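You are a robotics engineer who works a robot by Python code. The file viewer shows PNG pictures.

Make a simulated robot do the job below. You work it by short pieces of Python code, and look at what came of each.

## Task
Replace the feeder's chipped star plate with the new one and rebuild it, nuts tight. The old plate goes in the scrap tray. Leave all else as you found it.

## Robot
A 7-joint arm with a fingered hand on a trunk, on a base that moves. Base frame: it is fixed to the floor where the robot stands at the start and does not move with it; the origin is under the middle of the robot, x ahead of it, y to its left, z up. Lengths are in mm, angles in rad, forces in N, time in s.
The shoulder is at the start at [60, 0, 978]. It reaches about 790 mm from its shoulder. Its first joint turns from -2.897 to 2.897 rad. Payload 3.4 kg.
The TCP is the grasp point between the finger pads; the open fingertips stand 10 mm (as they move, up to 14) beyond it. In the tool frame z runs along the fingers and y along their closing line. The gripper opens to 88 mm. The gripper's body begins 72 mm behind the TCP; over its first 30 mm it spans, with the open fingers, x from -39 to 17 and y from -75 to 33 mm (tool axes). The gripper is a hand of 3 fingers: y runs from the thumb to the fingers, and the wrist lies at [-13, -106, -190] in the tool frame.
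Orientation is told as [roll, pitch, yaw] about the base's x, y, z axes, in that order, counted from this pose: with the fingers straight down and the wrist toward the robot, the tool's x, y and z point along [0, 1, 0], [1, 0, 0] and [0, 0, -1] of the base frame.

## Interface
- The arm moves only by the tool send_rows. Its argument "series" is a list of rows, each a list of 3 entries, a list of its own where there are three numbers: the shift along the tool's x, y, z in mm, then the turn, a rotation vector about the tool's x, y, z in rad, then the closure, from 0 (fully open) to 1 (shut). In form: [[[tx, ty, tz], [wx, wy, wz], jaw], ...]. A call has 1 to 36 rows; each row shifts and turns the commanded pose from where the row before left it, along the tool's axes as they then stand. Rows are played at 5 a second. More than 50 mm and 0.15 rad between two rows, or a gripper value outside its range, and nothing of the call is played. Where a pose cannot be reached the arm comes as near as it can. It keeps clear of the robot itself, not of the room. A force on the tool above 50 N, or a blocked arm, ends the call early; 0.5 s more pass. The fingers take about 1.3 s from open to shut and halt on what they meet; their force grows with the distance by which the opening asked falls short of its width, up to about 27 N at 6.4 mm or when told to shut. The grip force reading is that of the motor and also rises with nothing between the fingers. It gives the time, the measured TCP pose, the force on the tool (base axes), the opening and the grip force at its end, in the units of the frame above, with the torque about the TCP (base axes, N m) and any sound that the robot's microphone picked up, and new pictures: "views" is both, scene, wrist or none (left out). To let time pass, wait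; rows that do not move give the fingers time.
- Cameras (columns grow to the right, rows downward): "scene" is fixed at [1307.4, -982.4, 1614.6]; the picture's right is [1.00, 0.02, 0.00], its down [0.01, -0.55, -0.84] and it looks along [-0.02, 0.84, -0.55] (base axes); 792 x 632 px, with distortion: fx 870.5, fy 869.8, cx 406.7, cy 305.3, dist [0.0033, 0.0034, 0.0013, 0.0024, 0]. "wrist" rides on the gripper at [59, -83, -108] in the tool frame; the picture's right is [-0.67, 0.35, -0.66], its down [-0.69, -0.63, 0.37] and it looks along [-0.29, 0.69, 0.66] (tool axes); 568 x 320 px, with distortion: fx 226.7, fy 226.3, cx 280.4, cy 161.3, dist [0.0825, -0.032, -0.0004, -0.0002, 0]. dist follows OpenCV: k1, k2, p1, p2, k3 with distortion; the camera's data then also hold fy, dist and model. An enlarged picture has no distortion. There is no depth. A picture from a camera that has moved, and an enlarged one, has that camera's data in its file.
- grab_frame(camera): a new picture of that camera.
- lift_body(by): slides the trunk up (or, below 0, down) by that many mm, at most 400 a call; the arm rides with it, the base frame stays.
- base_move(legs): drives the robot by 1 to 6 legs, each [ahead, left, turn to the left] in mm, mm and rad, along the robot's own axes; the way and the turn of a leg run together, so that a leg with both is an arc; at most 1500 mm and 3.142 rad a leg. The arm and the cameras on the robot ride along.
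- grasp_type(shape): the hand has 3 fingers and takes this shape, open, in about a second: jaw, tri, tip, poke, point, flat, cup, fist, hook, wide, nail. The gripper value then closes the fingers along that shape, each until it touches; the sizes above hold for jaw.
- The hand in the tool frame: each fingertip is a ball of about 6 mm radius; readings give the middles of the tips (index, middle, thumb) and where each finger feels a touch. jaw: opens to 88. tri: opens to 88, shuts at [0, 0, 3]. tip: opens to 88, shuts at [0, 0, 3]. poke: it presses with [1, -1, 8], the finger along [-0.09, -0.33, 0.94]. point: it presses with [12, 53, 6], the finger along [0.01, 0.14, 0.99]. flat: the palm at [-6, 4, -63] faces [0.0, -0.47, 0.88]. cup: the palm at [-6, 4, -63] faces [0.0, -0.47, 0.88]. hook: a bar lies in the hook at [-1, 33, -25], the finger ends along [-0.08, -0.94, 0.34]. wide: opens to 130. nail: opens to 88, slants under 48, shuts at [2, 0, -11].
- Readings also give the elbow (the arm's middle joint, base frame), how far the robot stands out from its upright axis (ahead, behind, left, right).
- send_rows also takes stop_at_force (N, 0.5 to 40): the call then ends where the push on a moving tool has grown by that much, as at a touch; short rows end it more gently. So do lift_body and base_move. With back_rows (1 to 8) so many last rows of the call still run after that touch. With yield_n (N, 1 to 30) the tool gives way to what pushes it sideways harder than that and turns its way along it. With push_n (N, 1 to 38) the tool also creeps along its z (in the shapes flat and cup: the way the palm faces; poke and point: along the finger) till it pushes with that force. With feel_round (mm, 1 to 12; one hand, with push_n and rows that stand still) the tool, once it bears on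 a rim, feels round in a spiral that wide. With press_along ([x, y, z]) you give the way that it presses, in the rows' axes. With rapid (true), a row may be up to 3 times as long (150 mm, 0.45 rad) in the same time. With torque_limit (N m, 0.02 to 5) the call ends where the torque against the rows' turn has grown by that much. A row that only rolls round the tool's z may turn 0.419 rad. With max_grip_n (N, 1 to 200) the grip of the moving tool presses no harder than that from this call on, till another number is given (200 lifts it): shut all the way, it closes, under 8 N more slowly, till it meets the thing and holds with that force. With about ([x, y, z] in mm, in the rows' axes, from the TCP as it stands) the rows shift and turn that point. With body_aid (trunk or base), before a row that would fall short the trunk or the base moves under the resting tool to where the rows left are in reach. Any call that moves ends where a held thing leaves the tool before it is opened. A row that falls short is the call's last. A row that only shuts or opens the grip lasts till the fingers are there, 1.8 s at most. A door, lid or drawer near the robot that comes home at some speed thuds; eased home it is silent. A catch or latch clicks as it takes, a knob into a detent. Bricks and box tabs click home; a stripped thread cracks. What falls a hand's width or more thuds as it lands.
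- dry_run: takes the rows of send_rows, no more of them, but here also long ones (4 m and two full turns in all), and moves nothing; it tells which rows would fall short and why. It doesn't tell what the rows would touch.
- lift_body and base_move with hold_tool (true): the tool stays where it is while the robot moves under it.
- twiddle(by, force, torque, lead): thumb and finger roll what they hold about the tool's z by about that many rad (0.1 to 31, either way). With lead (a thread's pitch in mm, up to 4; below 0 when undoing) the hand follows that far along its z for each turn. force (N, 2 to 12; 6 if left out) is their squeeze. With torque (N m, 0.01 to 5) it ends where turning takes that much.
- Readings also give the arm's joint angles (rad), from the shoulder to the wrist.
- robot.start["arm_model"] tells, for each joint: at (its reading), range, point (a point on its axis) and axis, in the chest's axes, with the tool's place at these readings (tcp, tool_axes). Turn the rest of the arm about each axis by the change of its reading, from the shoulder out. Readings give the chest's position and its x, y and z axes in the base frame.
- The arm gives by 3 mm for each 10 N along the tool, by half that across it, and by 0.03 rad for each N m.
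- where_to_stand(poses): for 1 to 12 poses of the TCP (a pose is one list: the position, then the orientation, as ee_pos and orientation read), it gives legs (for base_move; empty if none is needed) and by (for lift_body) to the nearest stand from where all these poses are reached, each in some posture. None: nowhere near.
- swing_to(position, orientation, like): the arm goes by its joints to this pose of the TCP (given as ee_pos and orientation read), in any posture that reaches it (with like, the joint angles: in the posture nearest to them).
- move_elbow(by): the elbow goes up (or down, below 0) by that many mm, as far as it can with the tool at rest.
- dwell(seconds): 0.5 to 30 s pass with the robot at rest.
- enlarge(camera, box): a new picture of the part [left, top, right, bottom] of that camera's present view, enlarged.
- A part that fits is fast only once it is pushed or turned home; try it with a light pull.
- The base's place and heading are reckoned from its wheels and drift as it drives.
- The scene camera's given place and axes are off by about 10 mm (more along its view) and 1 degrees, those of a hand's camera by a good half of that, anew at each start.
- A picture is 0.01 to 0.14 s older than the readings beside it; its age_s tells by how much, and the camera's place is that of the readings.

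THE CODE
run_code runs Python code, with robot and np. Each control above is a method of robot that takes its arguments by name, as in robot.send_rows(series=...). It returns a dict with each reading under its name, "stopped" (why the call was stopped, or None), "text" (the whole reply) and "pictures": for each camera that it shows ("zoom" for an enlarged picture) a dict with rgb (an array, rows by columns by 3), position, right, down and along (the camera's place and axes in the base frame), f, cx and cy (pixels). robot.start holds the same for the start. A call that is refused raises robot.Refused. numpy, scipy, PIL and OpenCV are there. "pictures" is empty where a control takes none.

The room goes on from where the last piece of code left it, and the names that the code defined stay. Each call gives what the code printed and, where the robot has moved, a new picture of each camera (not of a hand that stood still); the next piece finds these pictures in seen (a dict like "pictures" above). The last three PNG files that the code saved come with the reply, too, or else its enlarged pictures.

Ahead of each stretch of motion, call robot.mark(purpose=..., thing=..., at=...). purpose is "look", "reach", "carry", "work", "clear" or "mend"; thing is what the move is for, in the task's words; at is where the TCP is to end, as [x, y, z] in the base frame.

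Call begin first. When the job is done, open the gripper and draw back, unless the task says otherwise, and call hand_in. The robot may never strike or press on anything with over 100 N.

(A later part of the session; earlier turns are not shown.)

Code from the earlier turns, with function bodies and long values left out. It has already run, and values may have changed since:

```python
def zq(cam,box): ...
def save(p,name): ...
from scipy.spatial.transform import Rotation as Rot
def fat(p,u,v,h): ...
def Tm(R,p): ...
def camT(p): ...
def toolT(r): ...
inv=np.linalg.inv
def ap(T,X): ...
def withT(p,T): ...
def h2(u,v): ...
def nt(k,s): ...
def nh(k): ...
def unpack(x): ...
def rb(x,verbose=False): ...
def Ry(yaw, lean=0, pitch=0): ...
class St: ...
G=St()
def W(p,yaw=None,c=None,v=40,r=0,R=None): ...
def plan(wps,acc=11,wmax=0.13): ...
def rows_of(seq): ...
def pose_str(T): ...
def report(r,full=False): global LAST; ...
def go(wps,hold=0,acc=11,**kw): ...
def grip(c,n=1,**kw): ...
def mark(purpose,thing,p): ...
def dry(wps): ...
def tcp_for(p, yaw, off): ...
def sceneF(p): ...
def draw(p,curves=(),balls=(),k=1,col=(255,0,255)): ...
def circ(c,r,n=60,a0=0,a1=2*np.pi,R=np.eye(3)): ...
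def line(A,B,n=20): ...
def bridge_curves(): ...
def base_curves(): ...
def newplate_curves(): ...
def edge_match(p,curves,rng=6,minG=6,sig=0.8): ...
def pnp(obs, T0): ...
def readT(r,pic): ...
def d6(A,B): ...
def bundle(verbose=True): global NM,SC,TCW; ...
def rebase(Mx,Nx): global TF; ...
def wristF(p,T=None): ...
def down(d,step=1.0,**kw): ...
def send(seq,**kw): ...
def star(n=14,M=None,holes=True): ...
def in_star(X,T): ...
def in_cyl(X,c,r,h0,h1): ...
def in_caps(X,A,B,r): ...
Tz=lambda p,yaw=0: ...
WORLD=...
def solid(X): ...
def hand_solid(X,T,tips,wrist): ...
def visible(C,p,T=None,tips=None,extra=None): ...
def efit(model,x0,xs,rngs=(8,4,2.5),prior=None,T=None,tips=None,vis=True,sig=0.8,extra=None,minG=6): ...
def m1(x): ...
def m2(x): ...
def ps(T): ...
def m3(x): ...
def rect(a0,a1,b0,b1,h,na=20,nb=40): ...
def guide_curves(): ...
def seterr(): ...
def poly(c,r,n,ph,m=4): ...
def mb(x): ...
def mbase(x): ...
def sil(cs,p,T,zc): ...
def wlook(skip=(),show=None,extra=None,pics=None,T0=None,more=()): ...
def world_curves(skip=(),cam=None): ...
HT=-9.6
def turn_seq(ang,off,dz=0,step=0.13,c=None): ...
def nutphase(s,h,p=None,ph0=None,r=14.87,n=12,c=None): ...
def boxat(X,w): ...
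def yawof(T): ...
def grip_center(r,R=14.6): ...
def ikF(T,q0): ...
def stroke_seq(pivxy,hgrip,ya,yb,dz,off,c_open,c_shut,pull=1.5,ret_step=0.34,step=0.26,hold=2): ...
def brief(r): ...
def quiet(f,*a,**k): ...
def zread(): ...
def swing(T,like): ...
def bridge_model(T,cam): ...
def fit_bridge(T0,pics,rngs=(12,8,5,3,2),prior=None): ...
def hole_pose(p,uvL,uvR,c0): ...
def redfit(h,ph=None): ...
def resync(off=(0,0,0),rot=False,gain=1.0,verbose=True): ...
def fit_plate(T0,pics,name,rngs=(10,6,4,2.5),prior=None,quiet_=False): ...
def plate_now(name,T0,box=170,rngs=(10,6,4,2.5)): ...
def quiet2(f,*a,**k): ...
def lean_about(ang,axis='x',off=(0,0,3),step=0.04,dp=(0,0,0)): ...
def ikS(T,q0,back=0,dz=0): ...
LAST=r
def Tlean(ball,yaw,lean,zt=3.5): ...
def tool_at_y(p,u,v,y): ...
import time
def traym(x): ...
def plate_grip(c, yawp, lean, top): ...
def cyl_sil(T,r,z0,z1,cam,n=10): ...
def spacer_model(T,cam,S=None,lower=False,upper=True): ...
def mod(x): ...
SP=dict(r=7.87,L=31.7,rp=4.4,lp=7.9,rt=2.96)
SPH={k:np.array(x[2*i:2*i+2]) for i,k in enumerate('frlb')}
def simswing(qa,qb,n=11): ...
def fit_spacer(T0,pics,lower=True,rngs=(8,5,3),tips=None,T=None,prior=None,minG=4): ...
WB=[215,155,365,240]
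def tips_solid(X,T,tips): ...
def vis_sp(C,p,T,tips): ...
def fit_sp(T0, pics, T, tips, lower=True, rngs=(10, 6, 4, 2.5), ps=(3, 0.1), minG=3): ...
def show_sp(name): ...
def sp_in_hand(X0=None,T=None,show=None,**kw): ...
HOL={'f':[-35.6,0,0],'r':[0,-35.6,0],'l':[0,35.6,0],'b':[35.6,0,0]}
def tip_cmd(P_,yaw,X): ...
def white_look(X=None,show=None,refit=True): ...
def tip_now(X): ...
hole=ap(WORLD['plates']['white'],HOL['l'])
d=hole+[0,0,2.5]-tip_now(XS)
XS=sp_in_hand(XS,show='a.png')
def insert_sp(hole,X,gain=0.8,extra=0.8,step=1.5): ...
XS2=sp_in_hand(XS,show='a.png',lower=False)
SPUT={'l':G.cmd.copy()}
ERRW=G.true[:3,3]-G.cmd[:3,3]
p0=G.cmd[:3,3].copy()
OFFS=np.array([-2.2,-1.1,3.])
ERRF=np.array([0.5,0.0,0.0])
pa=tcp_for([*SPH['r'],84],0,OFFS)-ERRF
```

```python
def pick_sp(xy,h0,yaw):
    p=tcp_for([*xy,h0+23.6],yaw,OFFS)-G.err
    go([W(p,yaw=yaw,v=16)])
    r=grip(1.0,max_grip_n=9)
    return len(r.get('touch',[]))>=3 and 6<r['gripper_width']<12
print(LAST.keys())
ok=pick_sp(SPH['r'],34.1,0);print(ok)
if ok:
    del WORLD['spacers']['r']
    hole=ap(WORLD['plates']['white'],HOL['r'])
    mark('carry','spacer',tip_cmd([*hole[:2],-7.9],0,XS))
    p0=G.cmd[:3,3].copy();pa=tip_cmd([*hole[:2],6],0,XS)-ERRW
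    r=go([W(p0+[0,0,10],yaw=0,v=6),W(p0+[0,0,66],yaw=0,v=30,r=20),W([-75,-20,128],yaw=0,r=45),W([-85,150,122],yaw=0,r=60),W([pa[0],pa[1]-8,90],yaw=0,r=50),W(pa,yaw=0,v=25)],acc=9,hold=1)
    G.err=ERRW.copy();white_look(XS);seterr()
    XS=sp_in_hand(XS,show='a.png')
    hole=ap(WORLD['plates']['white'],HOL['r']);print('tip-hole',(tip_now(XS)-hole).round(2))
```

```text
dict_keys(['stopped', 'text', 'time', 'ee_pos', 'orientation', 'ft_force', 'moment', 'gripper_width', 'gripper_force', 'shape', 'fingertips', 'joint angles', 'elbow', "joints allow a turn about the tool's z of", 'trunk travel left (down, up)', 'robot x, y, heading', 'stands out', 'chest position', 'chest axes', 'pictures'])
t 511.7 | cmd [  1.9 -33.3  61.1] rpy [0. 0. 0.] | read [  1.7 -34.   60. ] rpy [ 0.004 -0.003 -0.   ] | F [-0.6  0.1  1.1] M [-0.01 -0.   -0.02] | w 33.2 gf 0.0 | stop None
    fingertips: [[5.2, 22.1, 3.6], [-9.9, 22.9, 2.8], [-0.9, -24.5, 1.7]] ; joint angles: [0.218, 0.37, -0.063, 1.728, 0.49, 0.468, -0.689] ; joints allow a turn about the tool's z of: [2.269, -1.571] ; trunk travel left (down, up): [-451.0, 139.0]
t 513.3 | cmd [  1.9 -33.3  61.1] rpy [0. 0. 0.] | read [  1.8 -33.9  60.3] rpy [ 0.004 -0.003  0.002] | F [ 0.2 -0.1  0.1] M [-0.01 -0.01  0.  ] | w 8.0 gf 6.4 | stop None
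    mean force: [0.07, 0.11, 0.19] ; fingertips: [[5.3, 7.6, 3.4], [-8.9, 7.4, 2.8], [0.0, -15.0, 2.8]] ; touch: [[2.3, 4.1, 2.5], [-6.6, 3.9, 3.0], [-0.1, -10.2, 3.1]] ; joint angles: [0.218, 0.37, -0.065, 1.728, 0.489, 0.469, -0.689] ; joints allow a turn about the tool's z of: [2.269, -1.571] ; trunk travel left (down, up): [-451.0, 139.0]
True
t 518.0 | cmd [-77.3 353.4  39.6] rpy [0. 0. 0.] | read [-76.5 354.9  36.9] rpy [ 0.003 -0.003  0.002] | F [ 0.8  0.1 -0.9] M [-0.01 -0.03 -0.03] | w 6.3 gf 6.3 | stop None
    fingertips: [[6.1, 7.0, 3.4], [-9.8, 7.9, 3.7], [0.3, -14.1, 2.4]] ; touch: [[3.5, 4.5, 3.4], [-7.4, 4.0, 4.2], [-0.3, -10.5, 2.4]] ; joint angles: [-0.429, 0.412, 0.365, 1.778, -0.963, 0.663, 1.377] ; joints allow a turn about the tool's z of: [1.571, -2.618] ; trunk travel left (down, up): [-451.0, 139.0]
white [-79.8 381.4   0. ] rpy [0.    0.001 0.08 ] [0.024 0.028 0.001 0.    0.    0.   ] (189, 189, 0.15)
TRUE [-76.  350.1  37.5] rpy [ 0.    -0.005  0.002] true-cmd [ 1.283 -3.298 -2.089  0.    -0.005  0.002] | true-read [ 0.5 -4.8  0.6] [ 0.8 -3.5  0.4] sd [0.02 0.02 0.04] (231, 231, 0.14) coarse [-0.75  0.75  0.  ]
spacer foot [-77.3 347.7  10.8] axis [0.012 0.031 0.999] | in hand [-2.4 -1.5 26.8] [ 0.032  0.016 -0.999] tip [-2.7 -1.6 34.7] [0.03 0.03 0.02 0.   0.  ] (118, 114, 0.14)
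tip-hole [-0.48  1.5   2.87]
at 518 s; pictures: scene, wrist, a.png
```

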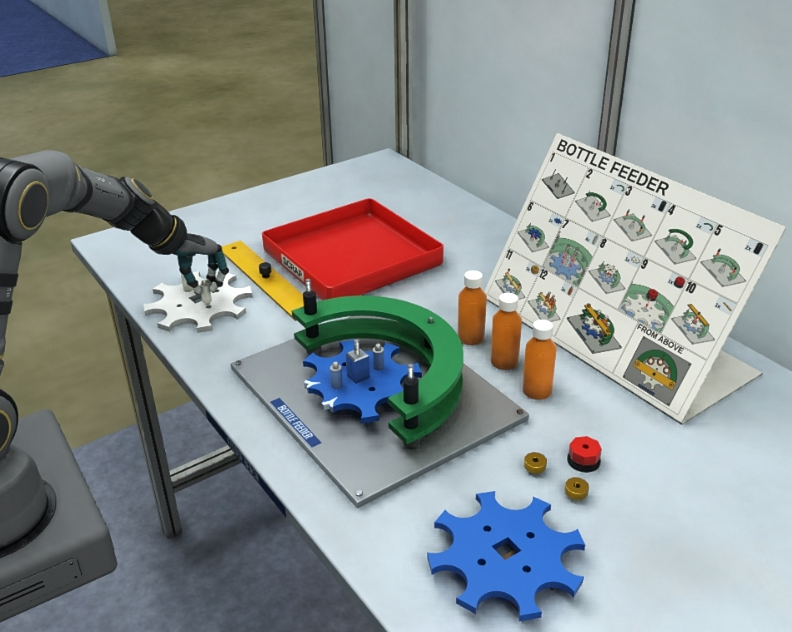

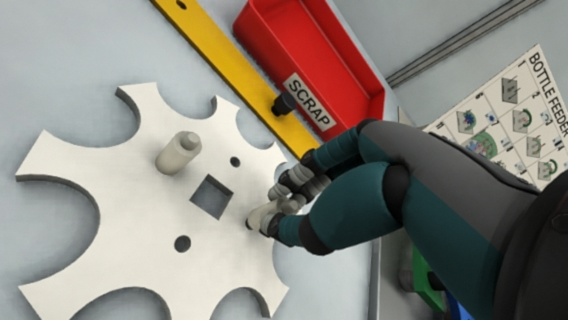

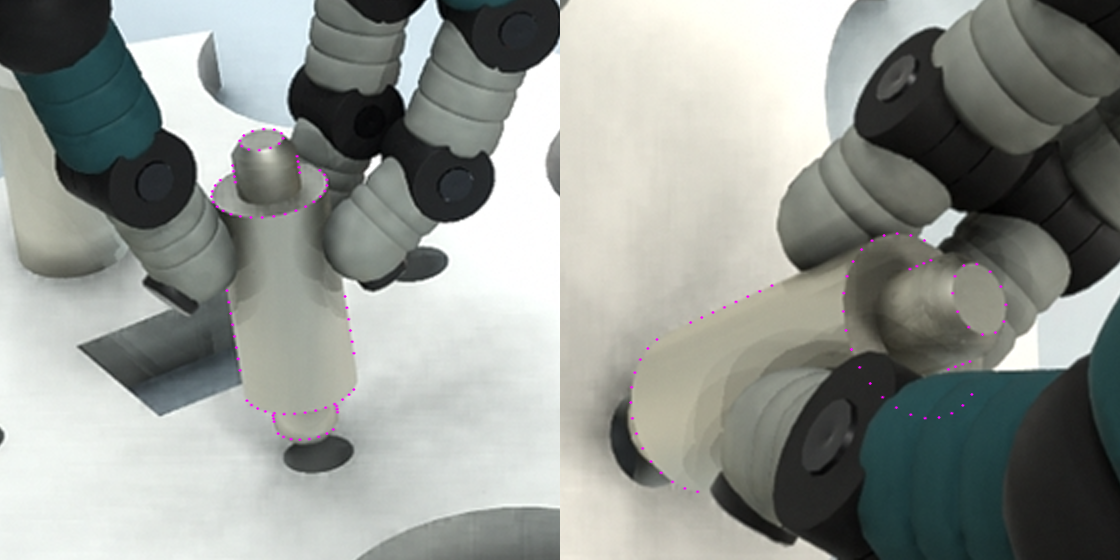

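```python
def seated_white(k):
    white_look(XS,refit=False)
    X2=sp_in_hand(XS,show='a.png',lower=False);hole=ap(WORLD['plates']['white'],HOL[k])
    d=(G.true@X2)[:3,3]-hole;print('foot-hole',d.round(2));return np.hypot(d[0],d[1])<1.3 and d[2]<1.5
def leave_white_to(k,xy,yaw):
    global ERRW
    SPUT[k]=G.cmd.copy();ERRW=(ERRW+G.true[:3,3]-G.cmd[:3,3])/2
    WORLD['spacers']['w'+k]=ap(WORLD['plates']['white'],HOL[k])
    mark('clear','spacer',G.cmd[:3,3]+[0,0,45])
    grip(0.62);p0=G.cmd[:3,3].copy()
    mark('reach','spacer',[*xy,61])
    pa=tcp_for([*xy,84],yaw,OFFS)
    r=go([W(p0+[0,0,75],yaw=0,r=40,v=30),W([-95,130,128],yaw=yaw*.6,r=60),W([min(pa[0],-40)-25,10,128],yaw=yaw*.95,r=40),W([pa[0],pa[1],128],yaw=yaw,r=25),W(pa,yaw=yaw,v=25)],acc=9)
    G.err=np.zeros(3);wlook(skip=('bridge',));seterr()
r=insert_sp(hole,XS,gain=0.9,extra=0.5)
if seated_white('r'):
    leave_white_to('r',SPH['f'],-1.4)
```

```text
t 520.5 | cmd [-76.8 352.1  28.4] rpy [0. 0. 0.] | read [-76.6 352.6  26.8] rpy [ 0.003 -0.003  0.002] | F [-0.4  0.7 -0.9] M [ 0.04  0.07 -0.01] | w 6.3 gf 5.8 | stop None
    fingertips: [[6.1, 7.0, 3.4], [-9.8, 7.9, 3.7], [0.3, -14.1, 2.4]] ; touch: [[4.0, 4.4, 3.6], [-7.5, 4.7, 4.3], [-0.1, -10.2, 3.3]] ; joint angles: [-0.44, 0.428, 0.347, 1.792, -0.993, 0.641, 1.412] ; joints allow a turn about the tool's z of: [1.745, -2.618] ; trunk travel left (down, up): [-451.0, 139.0]
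TRUE [-75.7 348.6  27. ] rpy [ 0.    -0.005  0.002] true-cmd [ 1.133 -3.523 -1.316  0.    -0.005  0.002] | true-read [ 0.9 -4.1  0.2] [ 0.6 -2.8  0.7] sd [0.02 0.02 0.04] (216, 216, 0.13) coarse [ 0.   -0.75  1.5 ]
spacer foot [-77.  346.1   0.2] axis [0.013 0.03  0.999] | in hand [-2.4 -1.5 26.8] [ 0.03   0.018 -0.999] tip [-2.7 -1.6 34.7] [0.03 0.03 0.02 0.   0.  ] (109, 98, 0.18)
foot-hole [-0.1   0.16  0.23]
t 521.9 | cmd [-76.8 352.1  28.4] rpy [0. 0. 0.] | read [-76.5 352.2  27.2] rpy [ 0.003 -0.003  0.002] | F [-0.4 -0.3 -0.2] M [-0.02 -0.04 -0.02] | w 31.9 gf 0.0 | stop None
    mean force: [-0.11, 0.08, -0.05] ; fingertips: [[5.6, 23.2, 2.5], [-9.7, 23.1, 4.1], [-0.8, -23.5, 2.3]] ; joint angles: [-0.438, 0.426, 0.347, 1.792, -0.991, 0.641, 1.41] ; joints allow a turn about the tool's z of: [1.745, -2.618] ; trunk travel left (down, up): [-451.0, 139.0]
t 526.2 | cmd [-33.5  -0.8  87. ] rpy [ 0.   0.  -1.4] | read [-32.   -1.6  86.8] rpy [-0.001  0.002 -1.4  ] | F [ 0.2  0.1 -0.4] M [ 0.02 -0.    0.  ] | w 31.7 gf 0.1 | stop None
    fingertips: [[5.6, 23.2, 2.5], [-9.6, 22.3, 3.8], [-0.8, -23.5, 2.3]] ; joint angles: [-0.019, 0.414, 0.089, 1.573, -0.74, 1.187, 1.756] ; joints allow a turn about the tool's z of: [1.047, -1.047] ; trunk travel left (down, up): [-451.0, 139.0]
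TRUE [-32.1  -0.8  86.5] rpy [-0.001 -0.005 -1.402] true-cmd [ 1.397 -0.044 -0.463 -0.005  0.    -0.002] | true-read [-0.1  0.8 -0.3] [-1.4  0.5  0.3] sd [0.03 0.03 0.04] (335, 298, 0.35) coarse [0. 0. 0.]
at 526 s; pictures: scene, wrist, a.png
```

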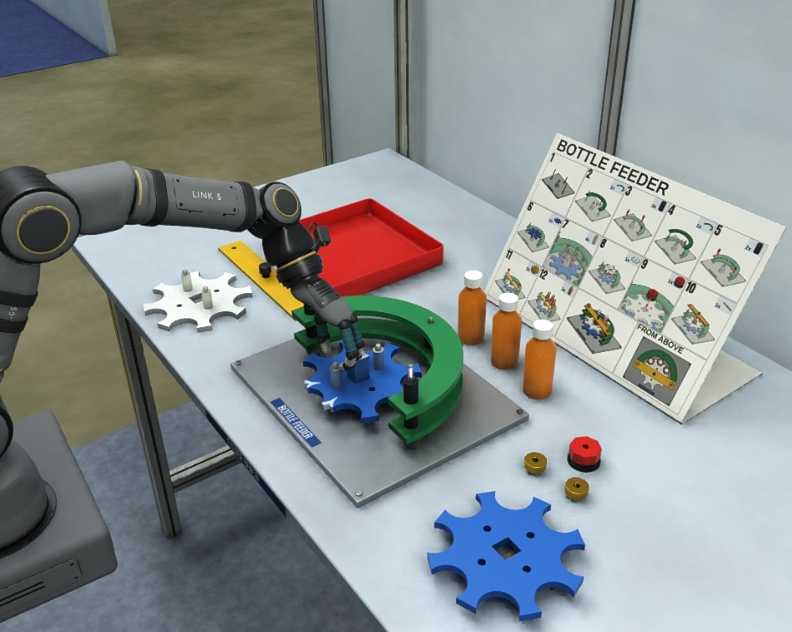

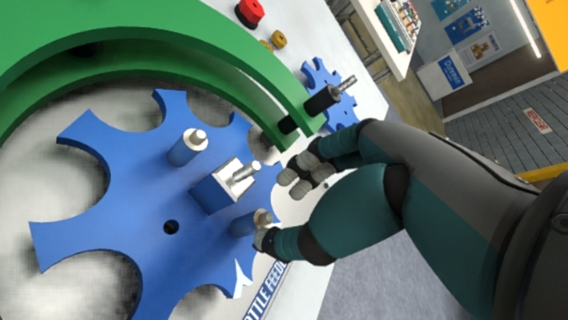

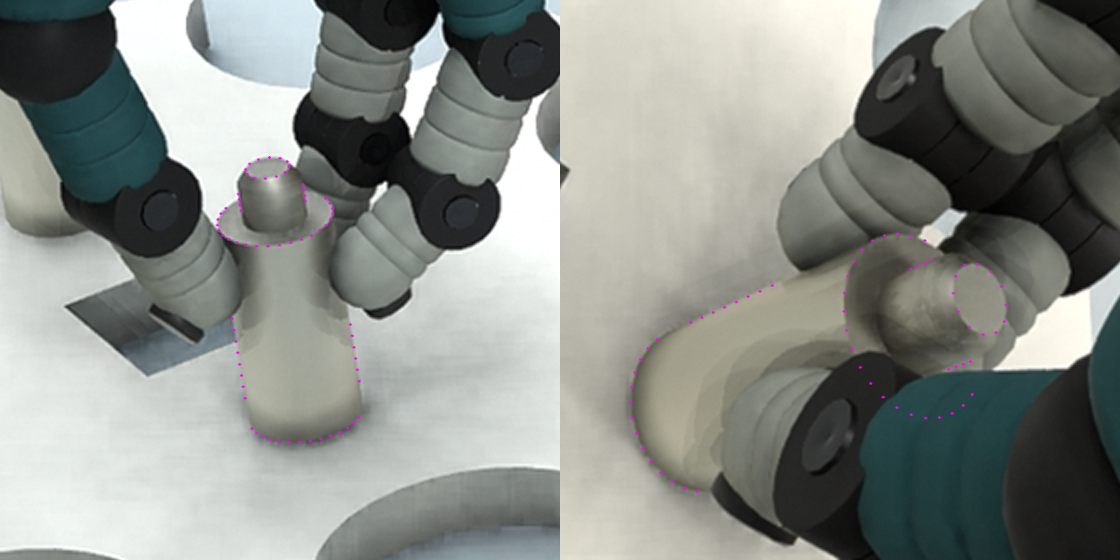

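```python
def to_white(ks,kw,yaw):
    global XS,hole
    del WORLD['spacers'][ks]
    hole=ap(WORLD['plates']['white'],HOL[kw])
    mark('carry','spacer',tip_cmd([*hole[:2],-7.9],0,XS))
    p0=G.cmd[:3,3].copy();pa=tip_cmd([*hole[:2],6],0,XS)-ERRW
    wps=[W(p0+[0,0,10],yaw=yaw,v=6)]
    if ks=='b': wps+=[W(p0+[0,0,88],yaw=yaw,v=30,r=12),W([-70,40,148],yaw=yaw*.9,r=50)]
    else: wps+=[W(p0+[0,0,66],yaw=yaw,v=30,r=30)]
    wps+=[W([-95,130,128],yaw=yaw*.65,r=60),W([pa[0],pa[1],105],yaw=0,r=35),W(pa,yaw=0,v=25)]
    r=go(wps,acc=9,hold=1)
    G.err=ERRW.copy();white_look(XS);seterr()
    XS=sp_in_hand(XS,show='a.png')
    hole=ap(WORLD['plates']['white'],HOL[kw]);print('tip-hole',(tip_now(XS)-hole).round(2))
ok=pick_sp(SPH['f'],34.1,-1.4);print(ok)
if ok: to_white('f','f',-1.4)
```

```text
t 527.7 | cmd [-34.9  -0.7  61.2] rpy [ 0.   0.  -1.4] | read [-33.9  -0.8  61.3] rpy [-0.001  0.002 -1.4  ] | F [ 0.3  0.  -1. ] M [-0.01 -0.    0.01] | w 31.7 gf 0.0 | stop None
    fingertips: [[5.6, 23.2, 2.5], [-9.6, 22.3, 3.8], [-0.8, -23.5, 2.3]] ; joint angles: [-0.028, 0.44, 0.079, 1.621, -0.759, 1.131, 1.808] ; joints allow a turn about the tool's z of: [1.222, -1.047] ; trunk travel left (down, up): [-451.0, 139.0]
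t 529.1 | cmd [-34.9  -0.7  61.2] rpy [ 0.   0.  -1.4] | read [-33.9  -0.7  61.2] rpy [-0.001  0.002 -1.4  ] | F [-0.5  0.1  0.7] M [ 0.02  0.01 -0.01] | w 8.0 gf 8.8 | stop None
    mean force: [-0.09, 0.3, 0.09] ; fingertips: [[4.6, 9.8, 5.0], [-8.7, 9.8, 2.6], [-0.4, -10.7, 1.4]] ; touch: [[2.4, 7.2, 3.2], [-6.4, 8.0, 3.6], [0.0, -7.3, 3.0]] ; joint angles: [-0.028, 0.44, 0.079, 1.621, -0.759, 1.131, 1.808] ; joints allow a turn about the tool's z of: [1.222, -1.047] ; trunk travel left (down, up): [-451.0, 139.0]
True
t 533.7 | cmd [-114.9  385.7   41.1] rpy [0. 0. 0.] | read [-115.3  385.2   40.5] rpy [-0.006  0.    -0.001] | F [ 0.7 -0.6  0.1] M [ 0.03 -0.02 -0.02] | w 6.8 gf 9.0 | stop None
    fingertips: [[4.6, 9.8, 5.0], [-8.7, 9.8, 2.6], [0.1, -10.5, 3.8]] ; touch: [[4.1, 7.1, 3.0], [-7.8, 6.5, 3.5], [-0.3, -6.9, 3.3]] ; joint angles: [-0.506, 0.393, 0.412, 1.803, -0.99, 0.75, 1.491] ; joints allow a turn about the tool's z of: [1.745, -2.793] ; trunk travel left (down, up): [-451.0, 139.0]
white [-79.8 381.4   0. ] rpy [0.    0.001 0.08 ] [0.024 0.028 0.001 0.    0.    0.   ] (188, 188, 0.16)
TRUE [-113.5  380.5   39.7] rpy [-0.008 -0.003 -0.001] true-cmd [ 1.458 -5.221 -1.401 -0.008 -0.003 -0.001] | true-read [ 1.8 -4.7 -0.8] [ 0.9 -4.5 -0.6] sd [0.03 0.03 0.05] (158, 158, 0.14) coarse [ 0.   -0.75  0.  ]
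spacer foot [-112.5  378.4   13.6] axis [-0.097  0.067  0.993] | in hand [-1.9  0.9 26.2] [ 0.059 -0.094 -0.994] tip [-2.3  1.7 34. ] [0.06 0.05 0.04 0.   0.  ] (67, 47, 0.69)
tip-hole [ 3.55 -0.78  5.74]
at 534 s; pictures: scene, wrist, a.png
```

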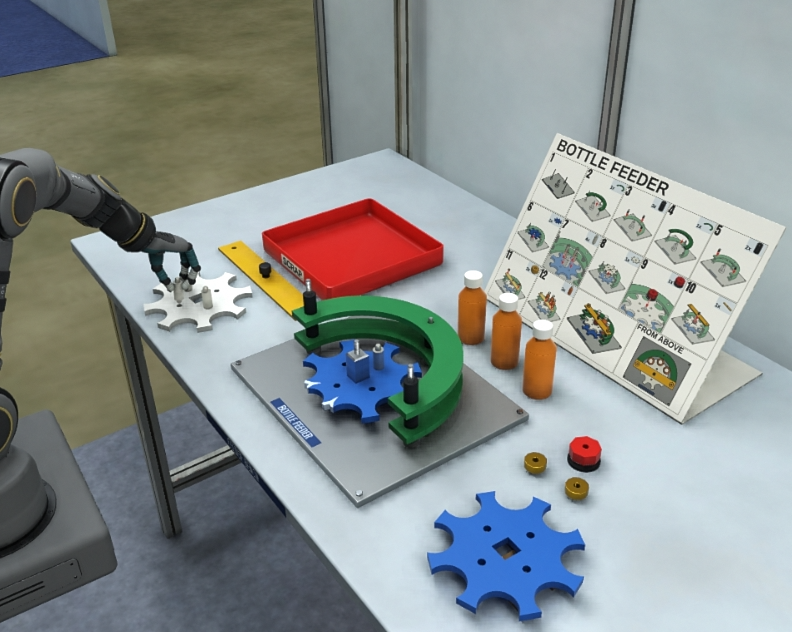

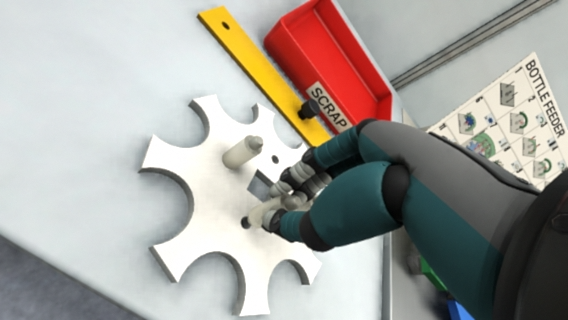

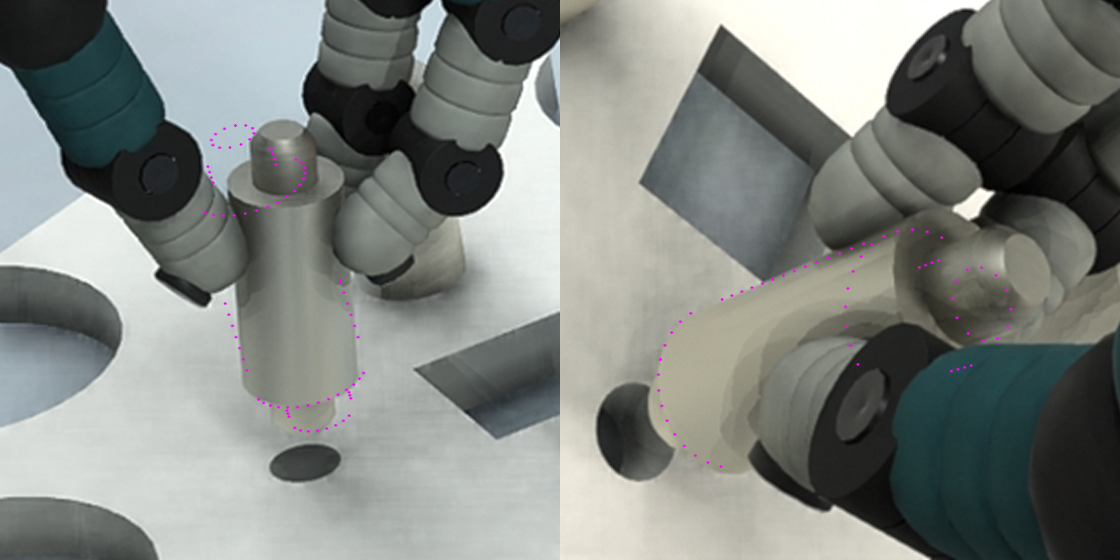

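```python
def sp_in_hand(X0=None,T=None,show=None,lower=True,**kw):
    T=G.true if T is None else T;tips=np.array(LAST['fingertips'])
    pw=zq('wrist',WB);ps_=zq('scene',boxat(T[:3,3]-[0,0,10],132));pics=[sceneF(ps_),wristF(pw,T)]
    gc=np.array([-2,(tips[2,1]+tips[:2,1].mean())/2+1.7,3]);best=None;starts=[] if X0 is None else [T@X0]
    for tx,ty in [(0,0),(.07,0),(-.07,0),(0,.07),(0,-.07)]:
        Rr=Rot.from_rotvec([tx,ty,0]).as_matrix();starts.append(Tm(Rr,ap(T,gc)-Rr@[0,0,23.5]))
    for T0 in starts:
        try:
            Ts,sd,q=fit_sp(T0,pics,T,tips,lower=lower);Ts,sd,q=fit_sp(Ts,pics,T,tips,lower=lower,rngs=(4,2.5))
        except Exception as e: continue
        if best is None or q[1]>best[2][1]: best=(Ts,sd,q,G.spm)
        if q[1]>95 and q[2]<0.3: break
    Ts,sd,q,G.spm=best;G.spq=q
    X=inv(T)@Ts;print('spacer foot',Ts[:3,3].round(1),'axis',Ts[:3,2].round(3),'| in hand',X[:3,3].round(1),X[:3,2].round(3),'tip',ap(X,[0,0,-7.9]).round(1),q)
    if show: show_sp(show)
    return X
XS=sp_in_hand(show='a.png');print('tip-hole',(tip_now(XS)-hole).round(2))
```

```text
spacer foot [-113.7  378.8   13.7] axis [ 0.086 -0.011  0.996] | in hand [-1.5 -0.3 26.1] [-0.019  0.089 -0.996] tip [-1.3 -1.  33.9] (117, 112, 0.2)
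tip-hole [0.89 0.23 5.81]
at 534 s; pictures: a.png
```

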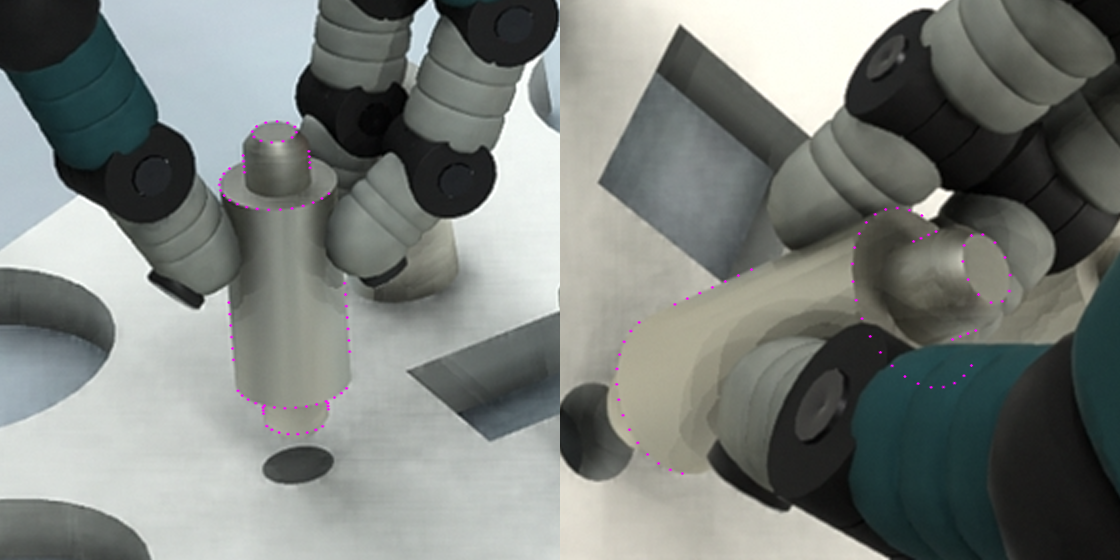

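```python
def align_sp(hole,X,hgt=2.5,gain=1.0):
    Ts=G.true@X;ax=Ts[:3,2];rv=np.cross(ax,[0,0,1]);Rr=Rot.from_rotvec(rv).as_matrix()
    tip=tip_now(X);Tn=Tm(Rr@G.true[:3,:3],tip+Rr@(G.true[:3,3]-tip));d=hole+[0,0,hgt]-tip;d[:2]*=gain
    p=G.cmd[:3,3]+(Tn[:3,3]-G.true[:3,3])+d
    return go([W(p,R=Rr@G.cmd[:3,:3],v=6)],hold=1)
r=align_sp(hole,XS)
white_look(XS,refit=False);seterr()
XS=sp_in_hand(XS,show='a.png');print('tip-hole',(tip_now(XS)-hole).round(2))
```

```text
t 534.9 | cmd [-118.7  385.8   37.8] rpy [-0.011 -0.086  0.   ] | read [-118.3  385.5   37.7] rpy [-0.011 -0.086 -0.001] | F [ 0.  -0.3 -1.3] M [-0.02  0.03 -0.01] | w 6.8 gf 9.4 | stop None
    fingertips: [[4.6, 9.8, 5.0], [-8.7, 9.8, 2.6], [0.1, -10.5, 3.8]] ; touch: [[3.6, 7.0, 2.6], [-7.1, 7.1, 4.0], [0.1, -7.1, 3.1]] ; joint angles: [-0.572, 0.37, 0.372, 1.871, -1.138, 0.738, 1.66] ; joints allow a turn about the tool's z of: [1.92, -3.142] ; trunk travel left (down, up): [-451.0, 139.0]
TRUE [-117.1  380.6   37. ] rpy [-0.014 -0.087 -0.   ] true-cmd [ 1.635 -5.258 -0.799 -0.003 -0.002 -0.001] | true-read [ 1.2 -5.  -0.8] [ 1.  -3.4 -0.1] sd [0.03 0.03 0.06] (162, 161, 0.18) coarse [0.   0.   0.75]
spacer foot [-115.1  378.7   11.1] axis [ 0.001 -0.003  1.   ] | in hand [-1.5 -0.3 26. ] [-0.017  0.088 -0.996] tip [-1.4 -1.  33.8] (121, 115, 0.21)
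tip-hole [0.14 0.09 3.18]
at 535 s; pictures: scene, wrist, a.png
```

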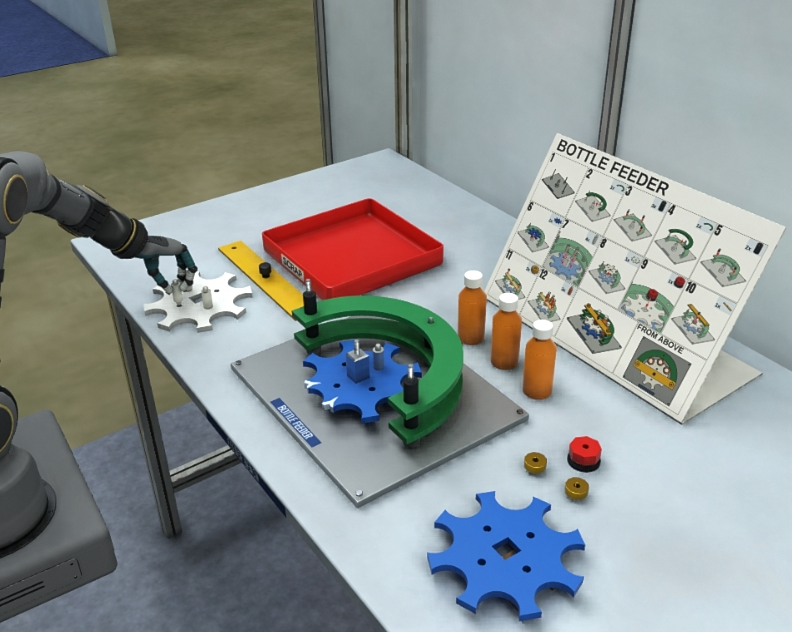

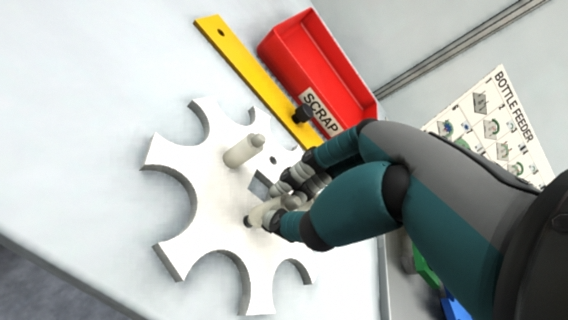

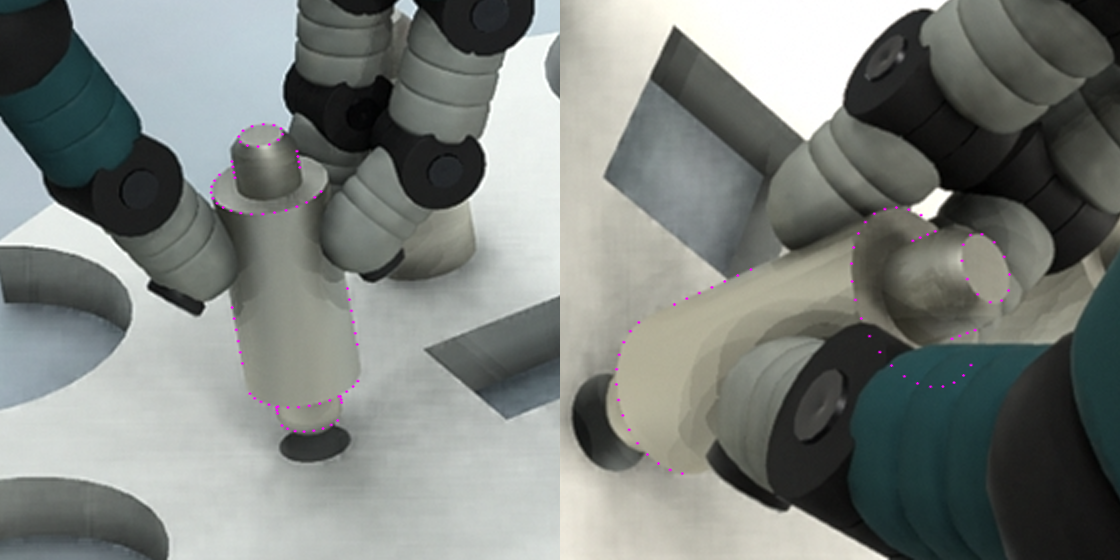

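```python
r=insert_sp(hole,XS,gain=0.9,extra=0.3)
if seated_white('f'):
    leave_white_to('f',SPH['b'],-1.4)
```

```text
t 537.0 | cmd [-118.8  385.8   26.4] rpy [-0.011 -0.086  0.   ] | read [-119.6  384.4   26.7] rpy [-0.011 -0.086 -0.001] | F [-0.3 -0.2  0.1] M [ 0.   -0.03  0.04] | w 6.7 gf 9.1 | stop None
    fingertips: [[4.6, 9.8, 5.0], [-8.7, 9.8, 2.6], [0.1, -10.5, 3.8]] ; touch: [[3.8, 6.3, 3.1], [-7.3, 6.6, 2.6], [0.7, -6.8, 3.0]] ; joint angles: [-0.585, 0.391, 0.36, 1.881, -1.173, 0.726, 1.703] ; joints allow a turn about the tool's z of: [1.92, -0.698] ; trunk travel left (down, up): [-451.0, 139.0]
TRUE [-117.6  380.7   26.6] rpy [-0.013 -0.088 -0.001] true-cmd [ 1.248 -5.007  0.221 -0.002 -0.002 -0.002] | true-read [ 2.  -3.7 -0.1] [ 1.6 -4.   0.8] sd [0.03 0.03 0.05] (154, 154, 0.14) coarse [0.75 0.   0.  ]
spacer foot [-116.1  379.2    0.6] axis [ 0.014 -0.012  1.   ] | in hand [-1.2 -0.8 26.1] [-0.025  0.102 -0.995] tip [-1.  -1.6 33.9] (101, 84, 0.35)
foot-hole [-0.88  0.62  0.55]
t 538.4 | cmd [-118.8  385.8   26.4] rpy [-0.011 -0.086  0.   ] | read [-119.7  384.4   26.8] rpy [-0.011 -0.086 -0.001] | F [0.1 0.  0.5] M [-0.02 -0.02 -0.02] | w 31.3 gf 0.0 | stop None
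    mean force: [-0.11, 0.15, -0.19] ; fingertips: [[5.9, 23.2, 3.6], [-10.8, 21.6, 3.4], [0.0, -23.6, 3.1]] ; joint angles: [-0.585, 0.389, 0.36, 1.881, -1.173, 0.726, 1.703] ; joints allow a turn about the tool's z of: [1.92, -0.698] ; trunk travel left (down, up): [-451.0, 139.0]
t 542.7 | cmd [37.7 -0.2 87. ] rpy [ 0.   0.  -1.4] | read [37.9  0.1 88.4] rpy [ 0.    -0.004 -1.395] | F [0.  0.4 0.1] M [ 0.04 -0.    0.03] | w 31.8 gf 0.0 | stop None
    fingertips: [[5.1, 21.7, 3.9], [-10.3, 23.5, 3.3], [0.0, -23.6, 3.1]] ; joint angles: [-0.054, 0.703, 0.054, 1.124, -0.709, 1.299, 1.637] ; joints allow a turn about the tool's z of: [0.349, -2.618] ; trunk travel left (down, up): [-451.0, 139.0]
TRUE [38.  -0.6 87.8] rpy [ 0.    -0.009 -1.397] true-cmd [ 0.317 -0.431  0.822 -0.009 -0.002  0.003] | true-read [ 0.1 -0.7 -0.6] [-1.3 -1.1 -0.4] sd [0.02 0.03 0.03] (386, 362, 0.24) coarse [-0.75 -0.75  0.  ]
at 543 s; pictures: scene, wrist, a.png
```

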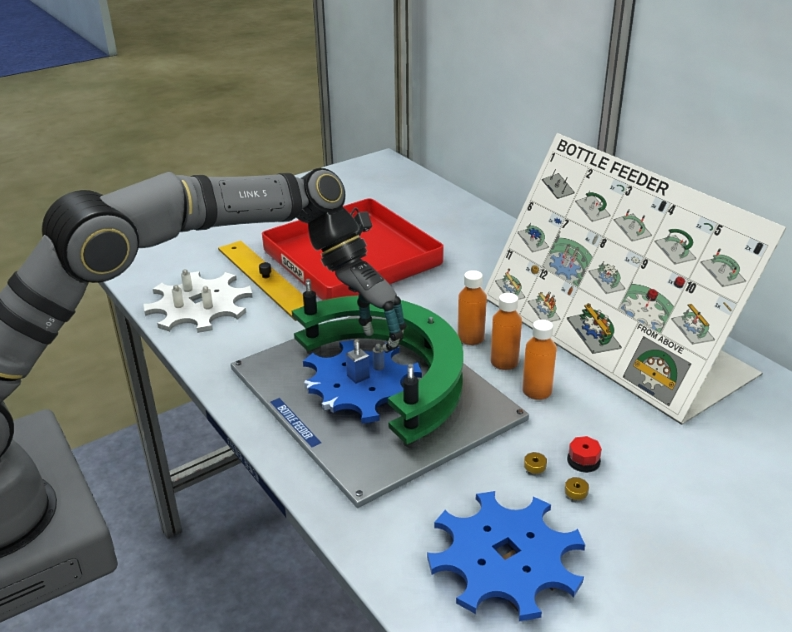

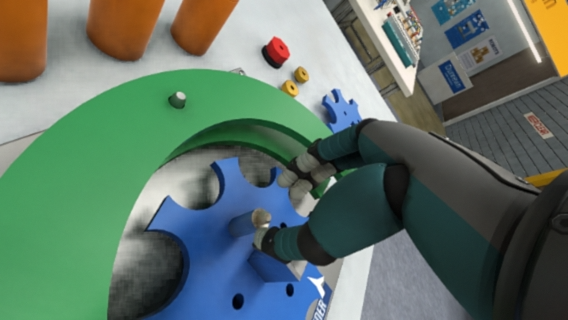

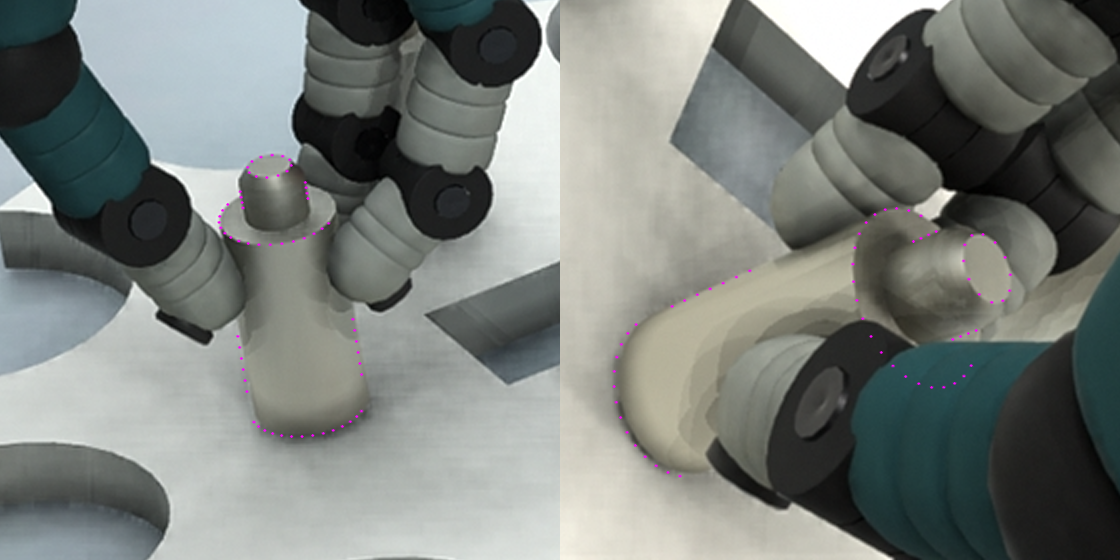

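```python
OFFS=np.array([-2.0,1.0,3.])
XS=Tm(np.diag([1,-1,-1.]),[-2,0.5,26.3])
ok=pick_sp(SPH['b'],34.1,-1.4);print(ok)
if ok: to_white('b','b',-1.4)
```

```text
t 544.0 | cmd [36.9  2.3 59.9] rpy [ 0.   0.  -1.4] | read [38.6  0.8 59.9] rpy [ 0.    -0.004 -1.395] | F [ 0.4 -0.5 -0.4] M [ 0.01 -0.02  0.01] | w 31.8 gf 0.0 | stop None
    fingertips: [[5.1, 21.7, 3.9], [-10.3, 23.5, 3.3], [0.0, -23.6, 3.1]] ; joint angles: [-0.063, 0.723, 0.044, 1.182, -0.717, 1.239, 1.689] ; joints allow a turn about the tool's z of: [0.524, -2.793] ; trunk travel left (down, up): [-451.0, 139.0]
t 545.4 | cmd [36.9  2.3 59.9] rpy [ 0.   0.  -1.4] | read [38.7  1.  60.2] rpy [ 0.002 -0.004 -1.395] | F [-0.2  0.8  1.8] M [ 0.02 -0.01 -0.03] | w 5.4 gf 6.0 | stop None
    mean force: [0.23, -0.05, 0.24] ; fingertips: [[5.8, 7.6, 3.6], [-9.2, 9.3, 4.3], [0.7, -13.2, 3.2]] ; touch: [[3.7, 4.6, 3.8], [-5.9, 6.2, 3.7], [-0.8, -8.7, 2.8]] ; joint angles: [-0.063, 0.723, 0.044, 1.18, -0.717, 1.239, 1.689] ; joints allow a turn about the tool's z of: [0.524, -2.793] ; trunk travel left (down, up): [-451.0, 139.0]
False
at 545 s; pictures: scene, wrist
```

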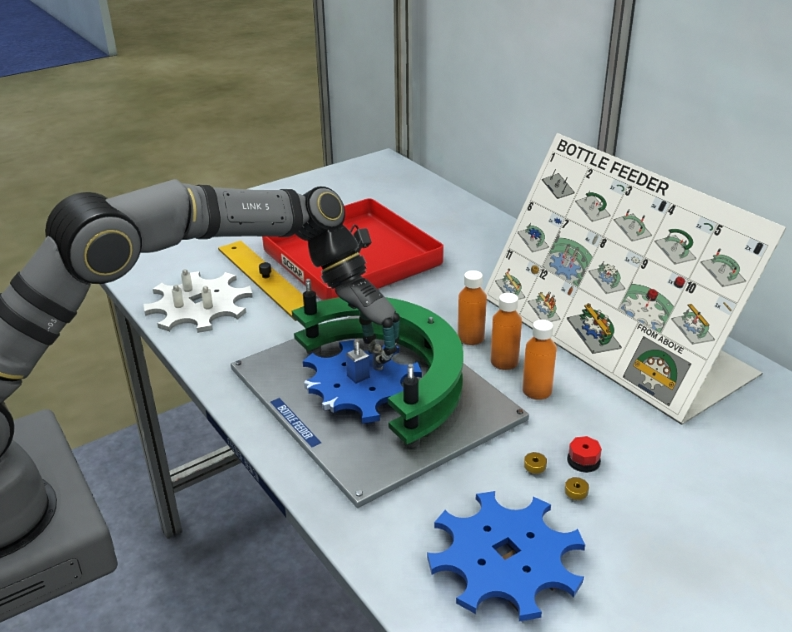

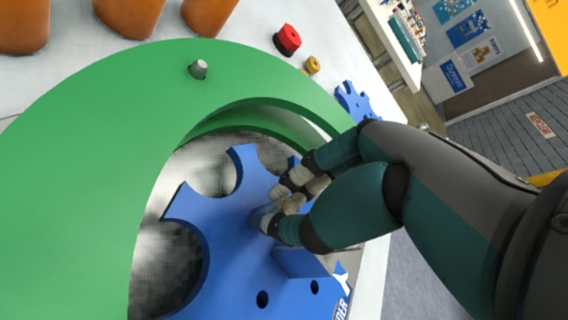

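```python
to_white('b','b',-1.4)
```

```text
t 548.0 | cmd [-64.2  51.1 144.7] rpy [ 0.     0.    -1.234] | read [-62.5  53.2 145. ] rpy [ 0.002 -0.005 -1.223] | F [ 0.4 -1.3 -0.2] M [-0.01 -0.01  0.  ] | w 0.2 gf 3.5 | stop stopped in row 11: the held thing left the tool; the commanded pose is now the measured one
    fingertips: [[6.2, 3.8, 2.4], [-9.1, 4.7, 2.8], [0.3, -6.6, 1.5]] ; joint angles: [-0.141, 0.194, 0.089, 1.679, -0.703, 1.236, 1.635] ; joints allow a turn about the tool's z of: [1.222, -3.491] ; trunk travel left (down, up): [-451.0, 139.0] ; heard: thud ; stopped in row 11: the held thing left the tool; the commanded pose is now the measured one
white [-79.8 381.5   0. ] rpy [0.    0.001 0.08 ] [0.025 0.028 0.001 0.    0.    0.   ] (184, 184, 0.16)
TRUE [-62.5  53.1 145.3] rpy [ 0.001 -0.013 -1.226] true-cmd [ 1.702  1.952  0.548 -0.012 -0.006  0.008] | true-read [ 0.  -0.1  0.2] [ 0.8 -0.6 -1.5] sd [0.04 0.03 0.04] (666, 629, 0.27) coarse [-0.75  3.    0.  ]
spacer foot [-66.7  51.8 117.8] axis [0.061 0.019 0.998] | in hand [-4.4 -0.6 27.5] [ 0.065  0.016 -0.998] tip [-4.9 -0.7 35.4] (29, 23, 0.35)
tip-hole [ -22.9  -332.68  109.95]
at 552 s; pictures: scene, wrist, a.png
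```

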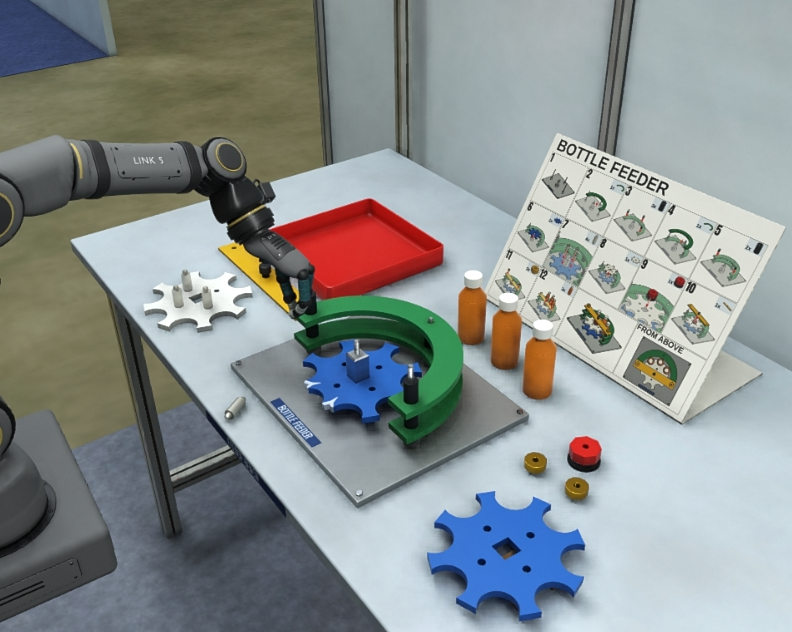

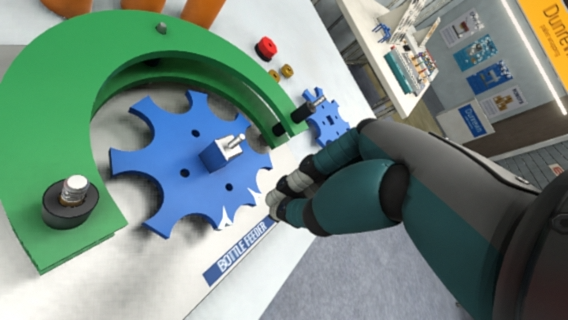

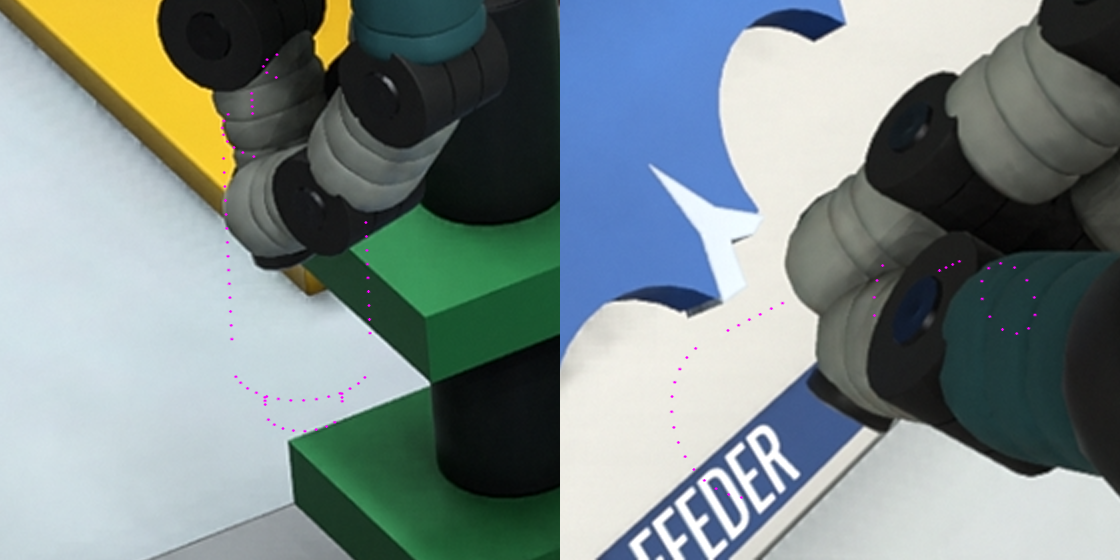

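```python
pS=sceneF(seen['scene'])
X=fat(pS,235,407,HT+7.9);print(X)
A1=zq('scene',boxat(X,132));save(A1,'a.png')
time.sleep(1.0)
A2=zq('scene',boxat(X,132));save(A2,'b.png')
print(np.abs(A1['rgb'].astype(float)-A2['rgb']).mean())
```

```text
[-1898.892   351.611    -1.7  ]
0.840536829263095
at 556 s; pictures: a.png, b.png
```

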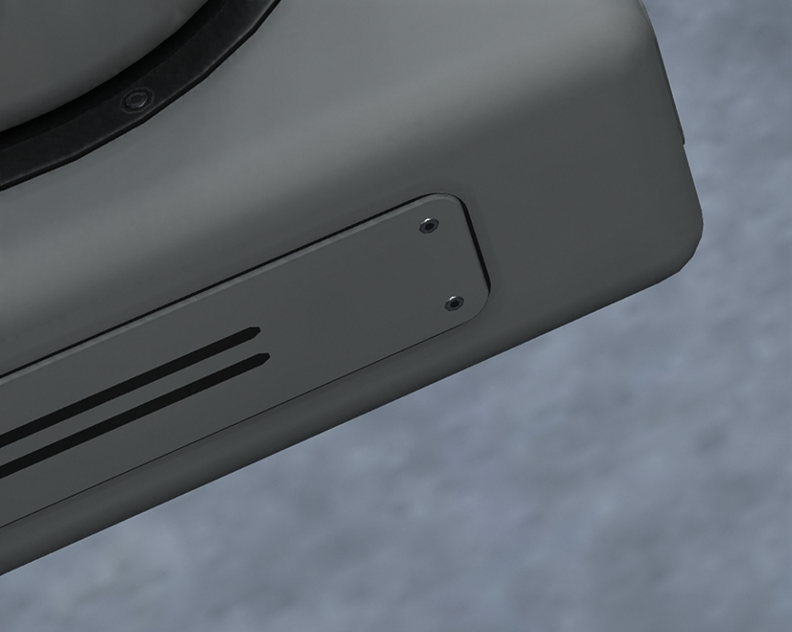

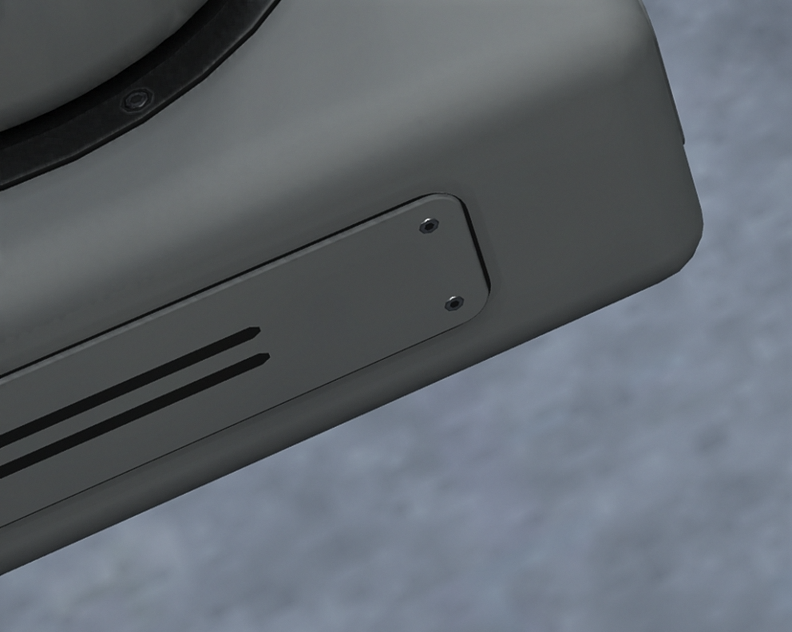

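```python
A1=zq('scene',[170,355,302,460]);save(A1,'a.png')
f=robot.grab_frame(camera='scene')['pictures']['scene'];save(f,'b.png')
```

```text
at 558 s; pictures: a.png, b.png
```

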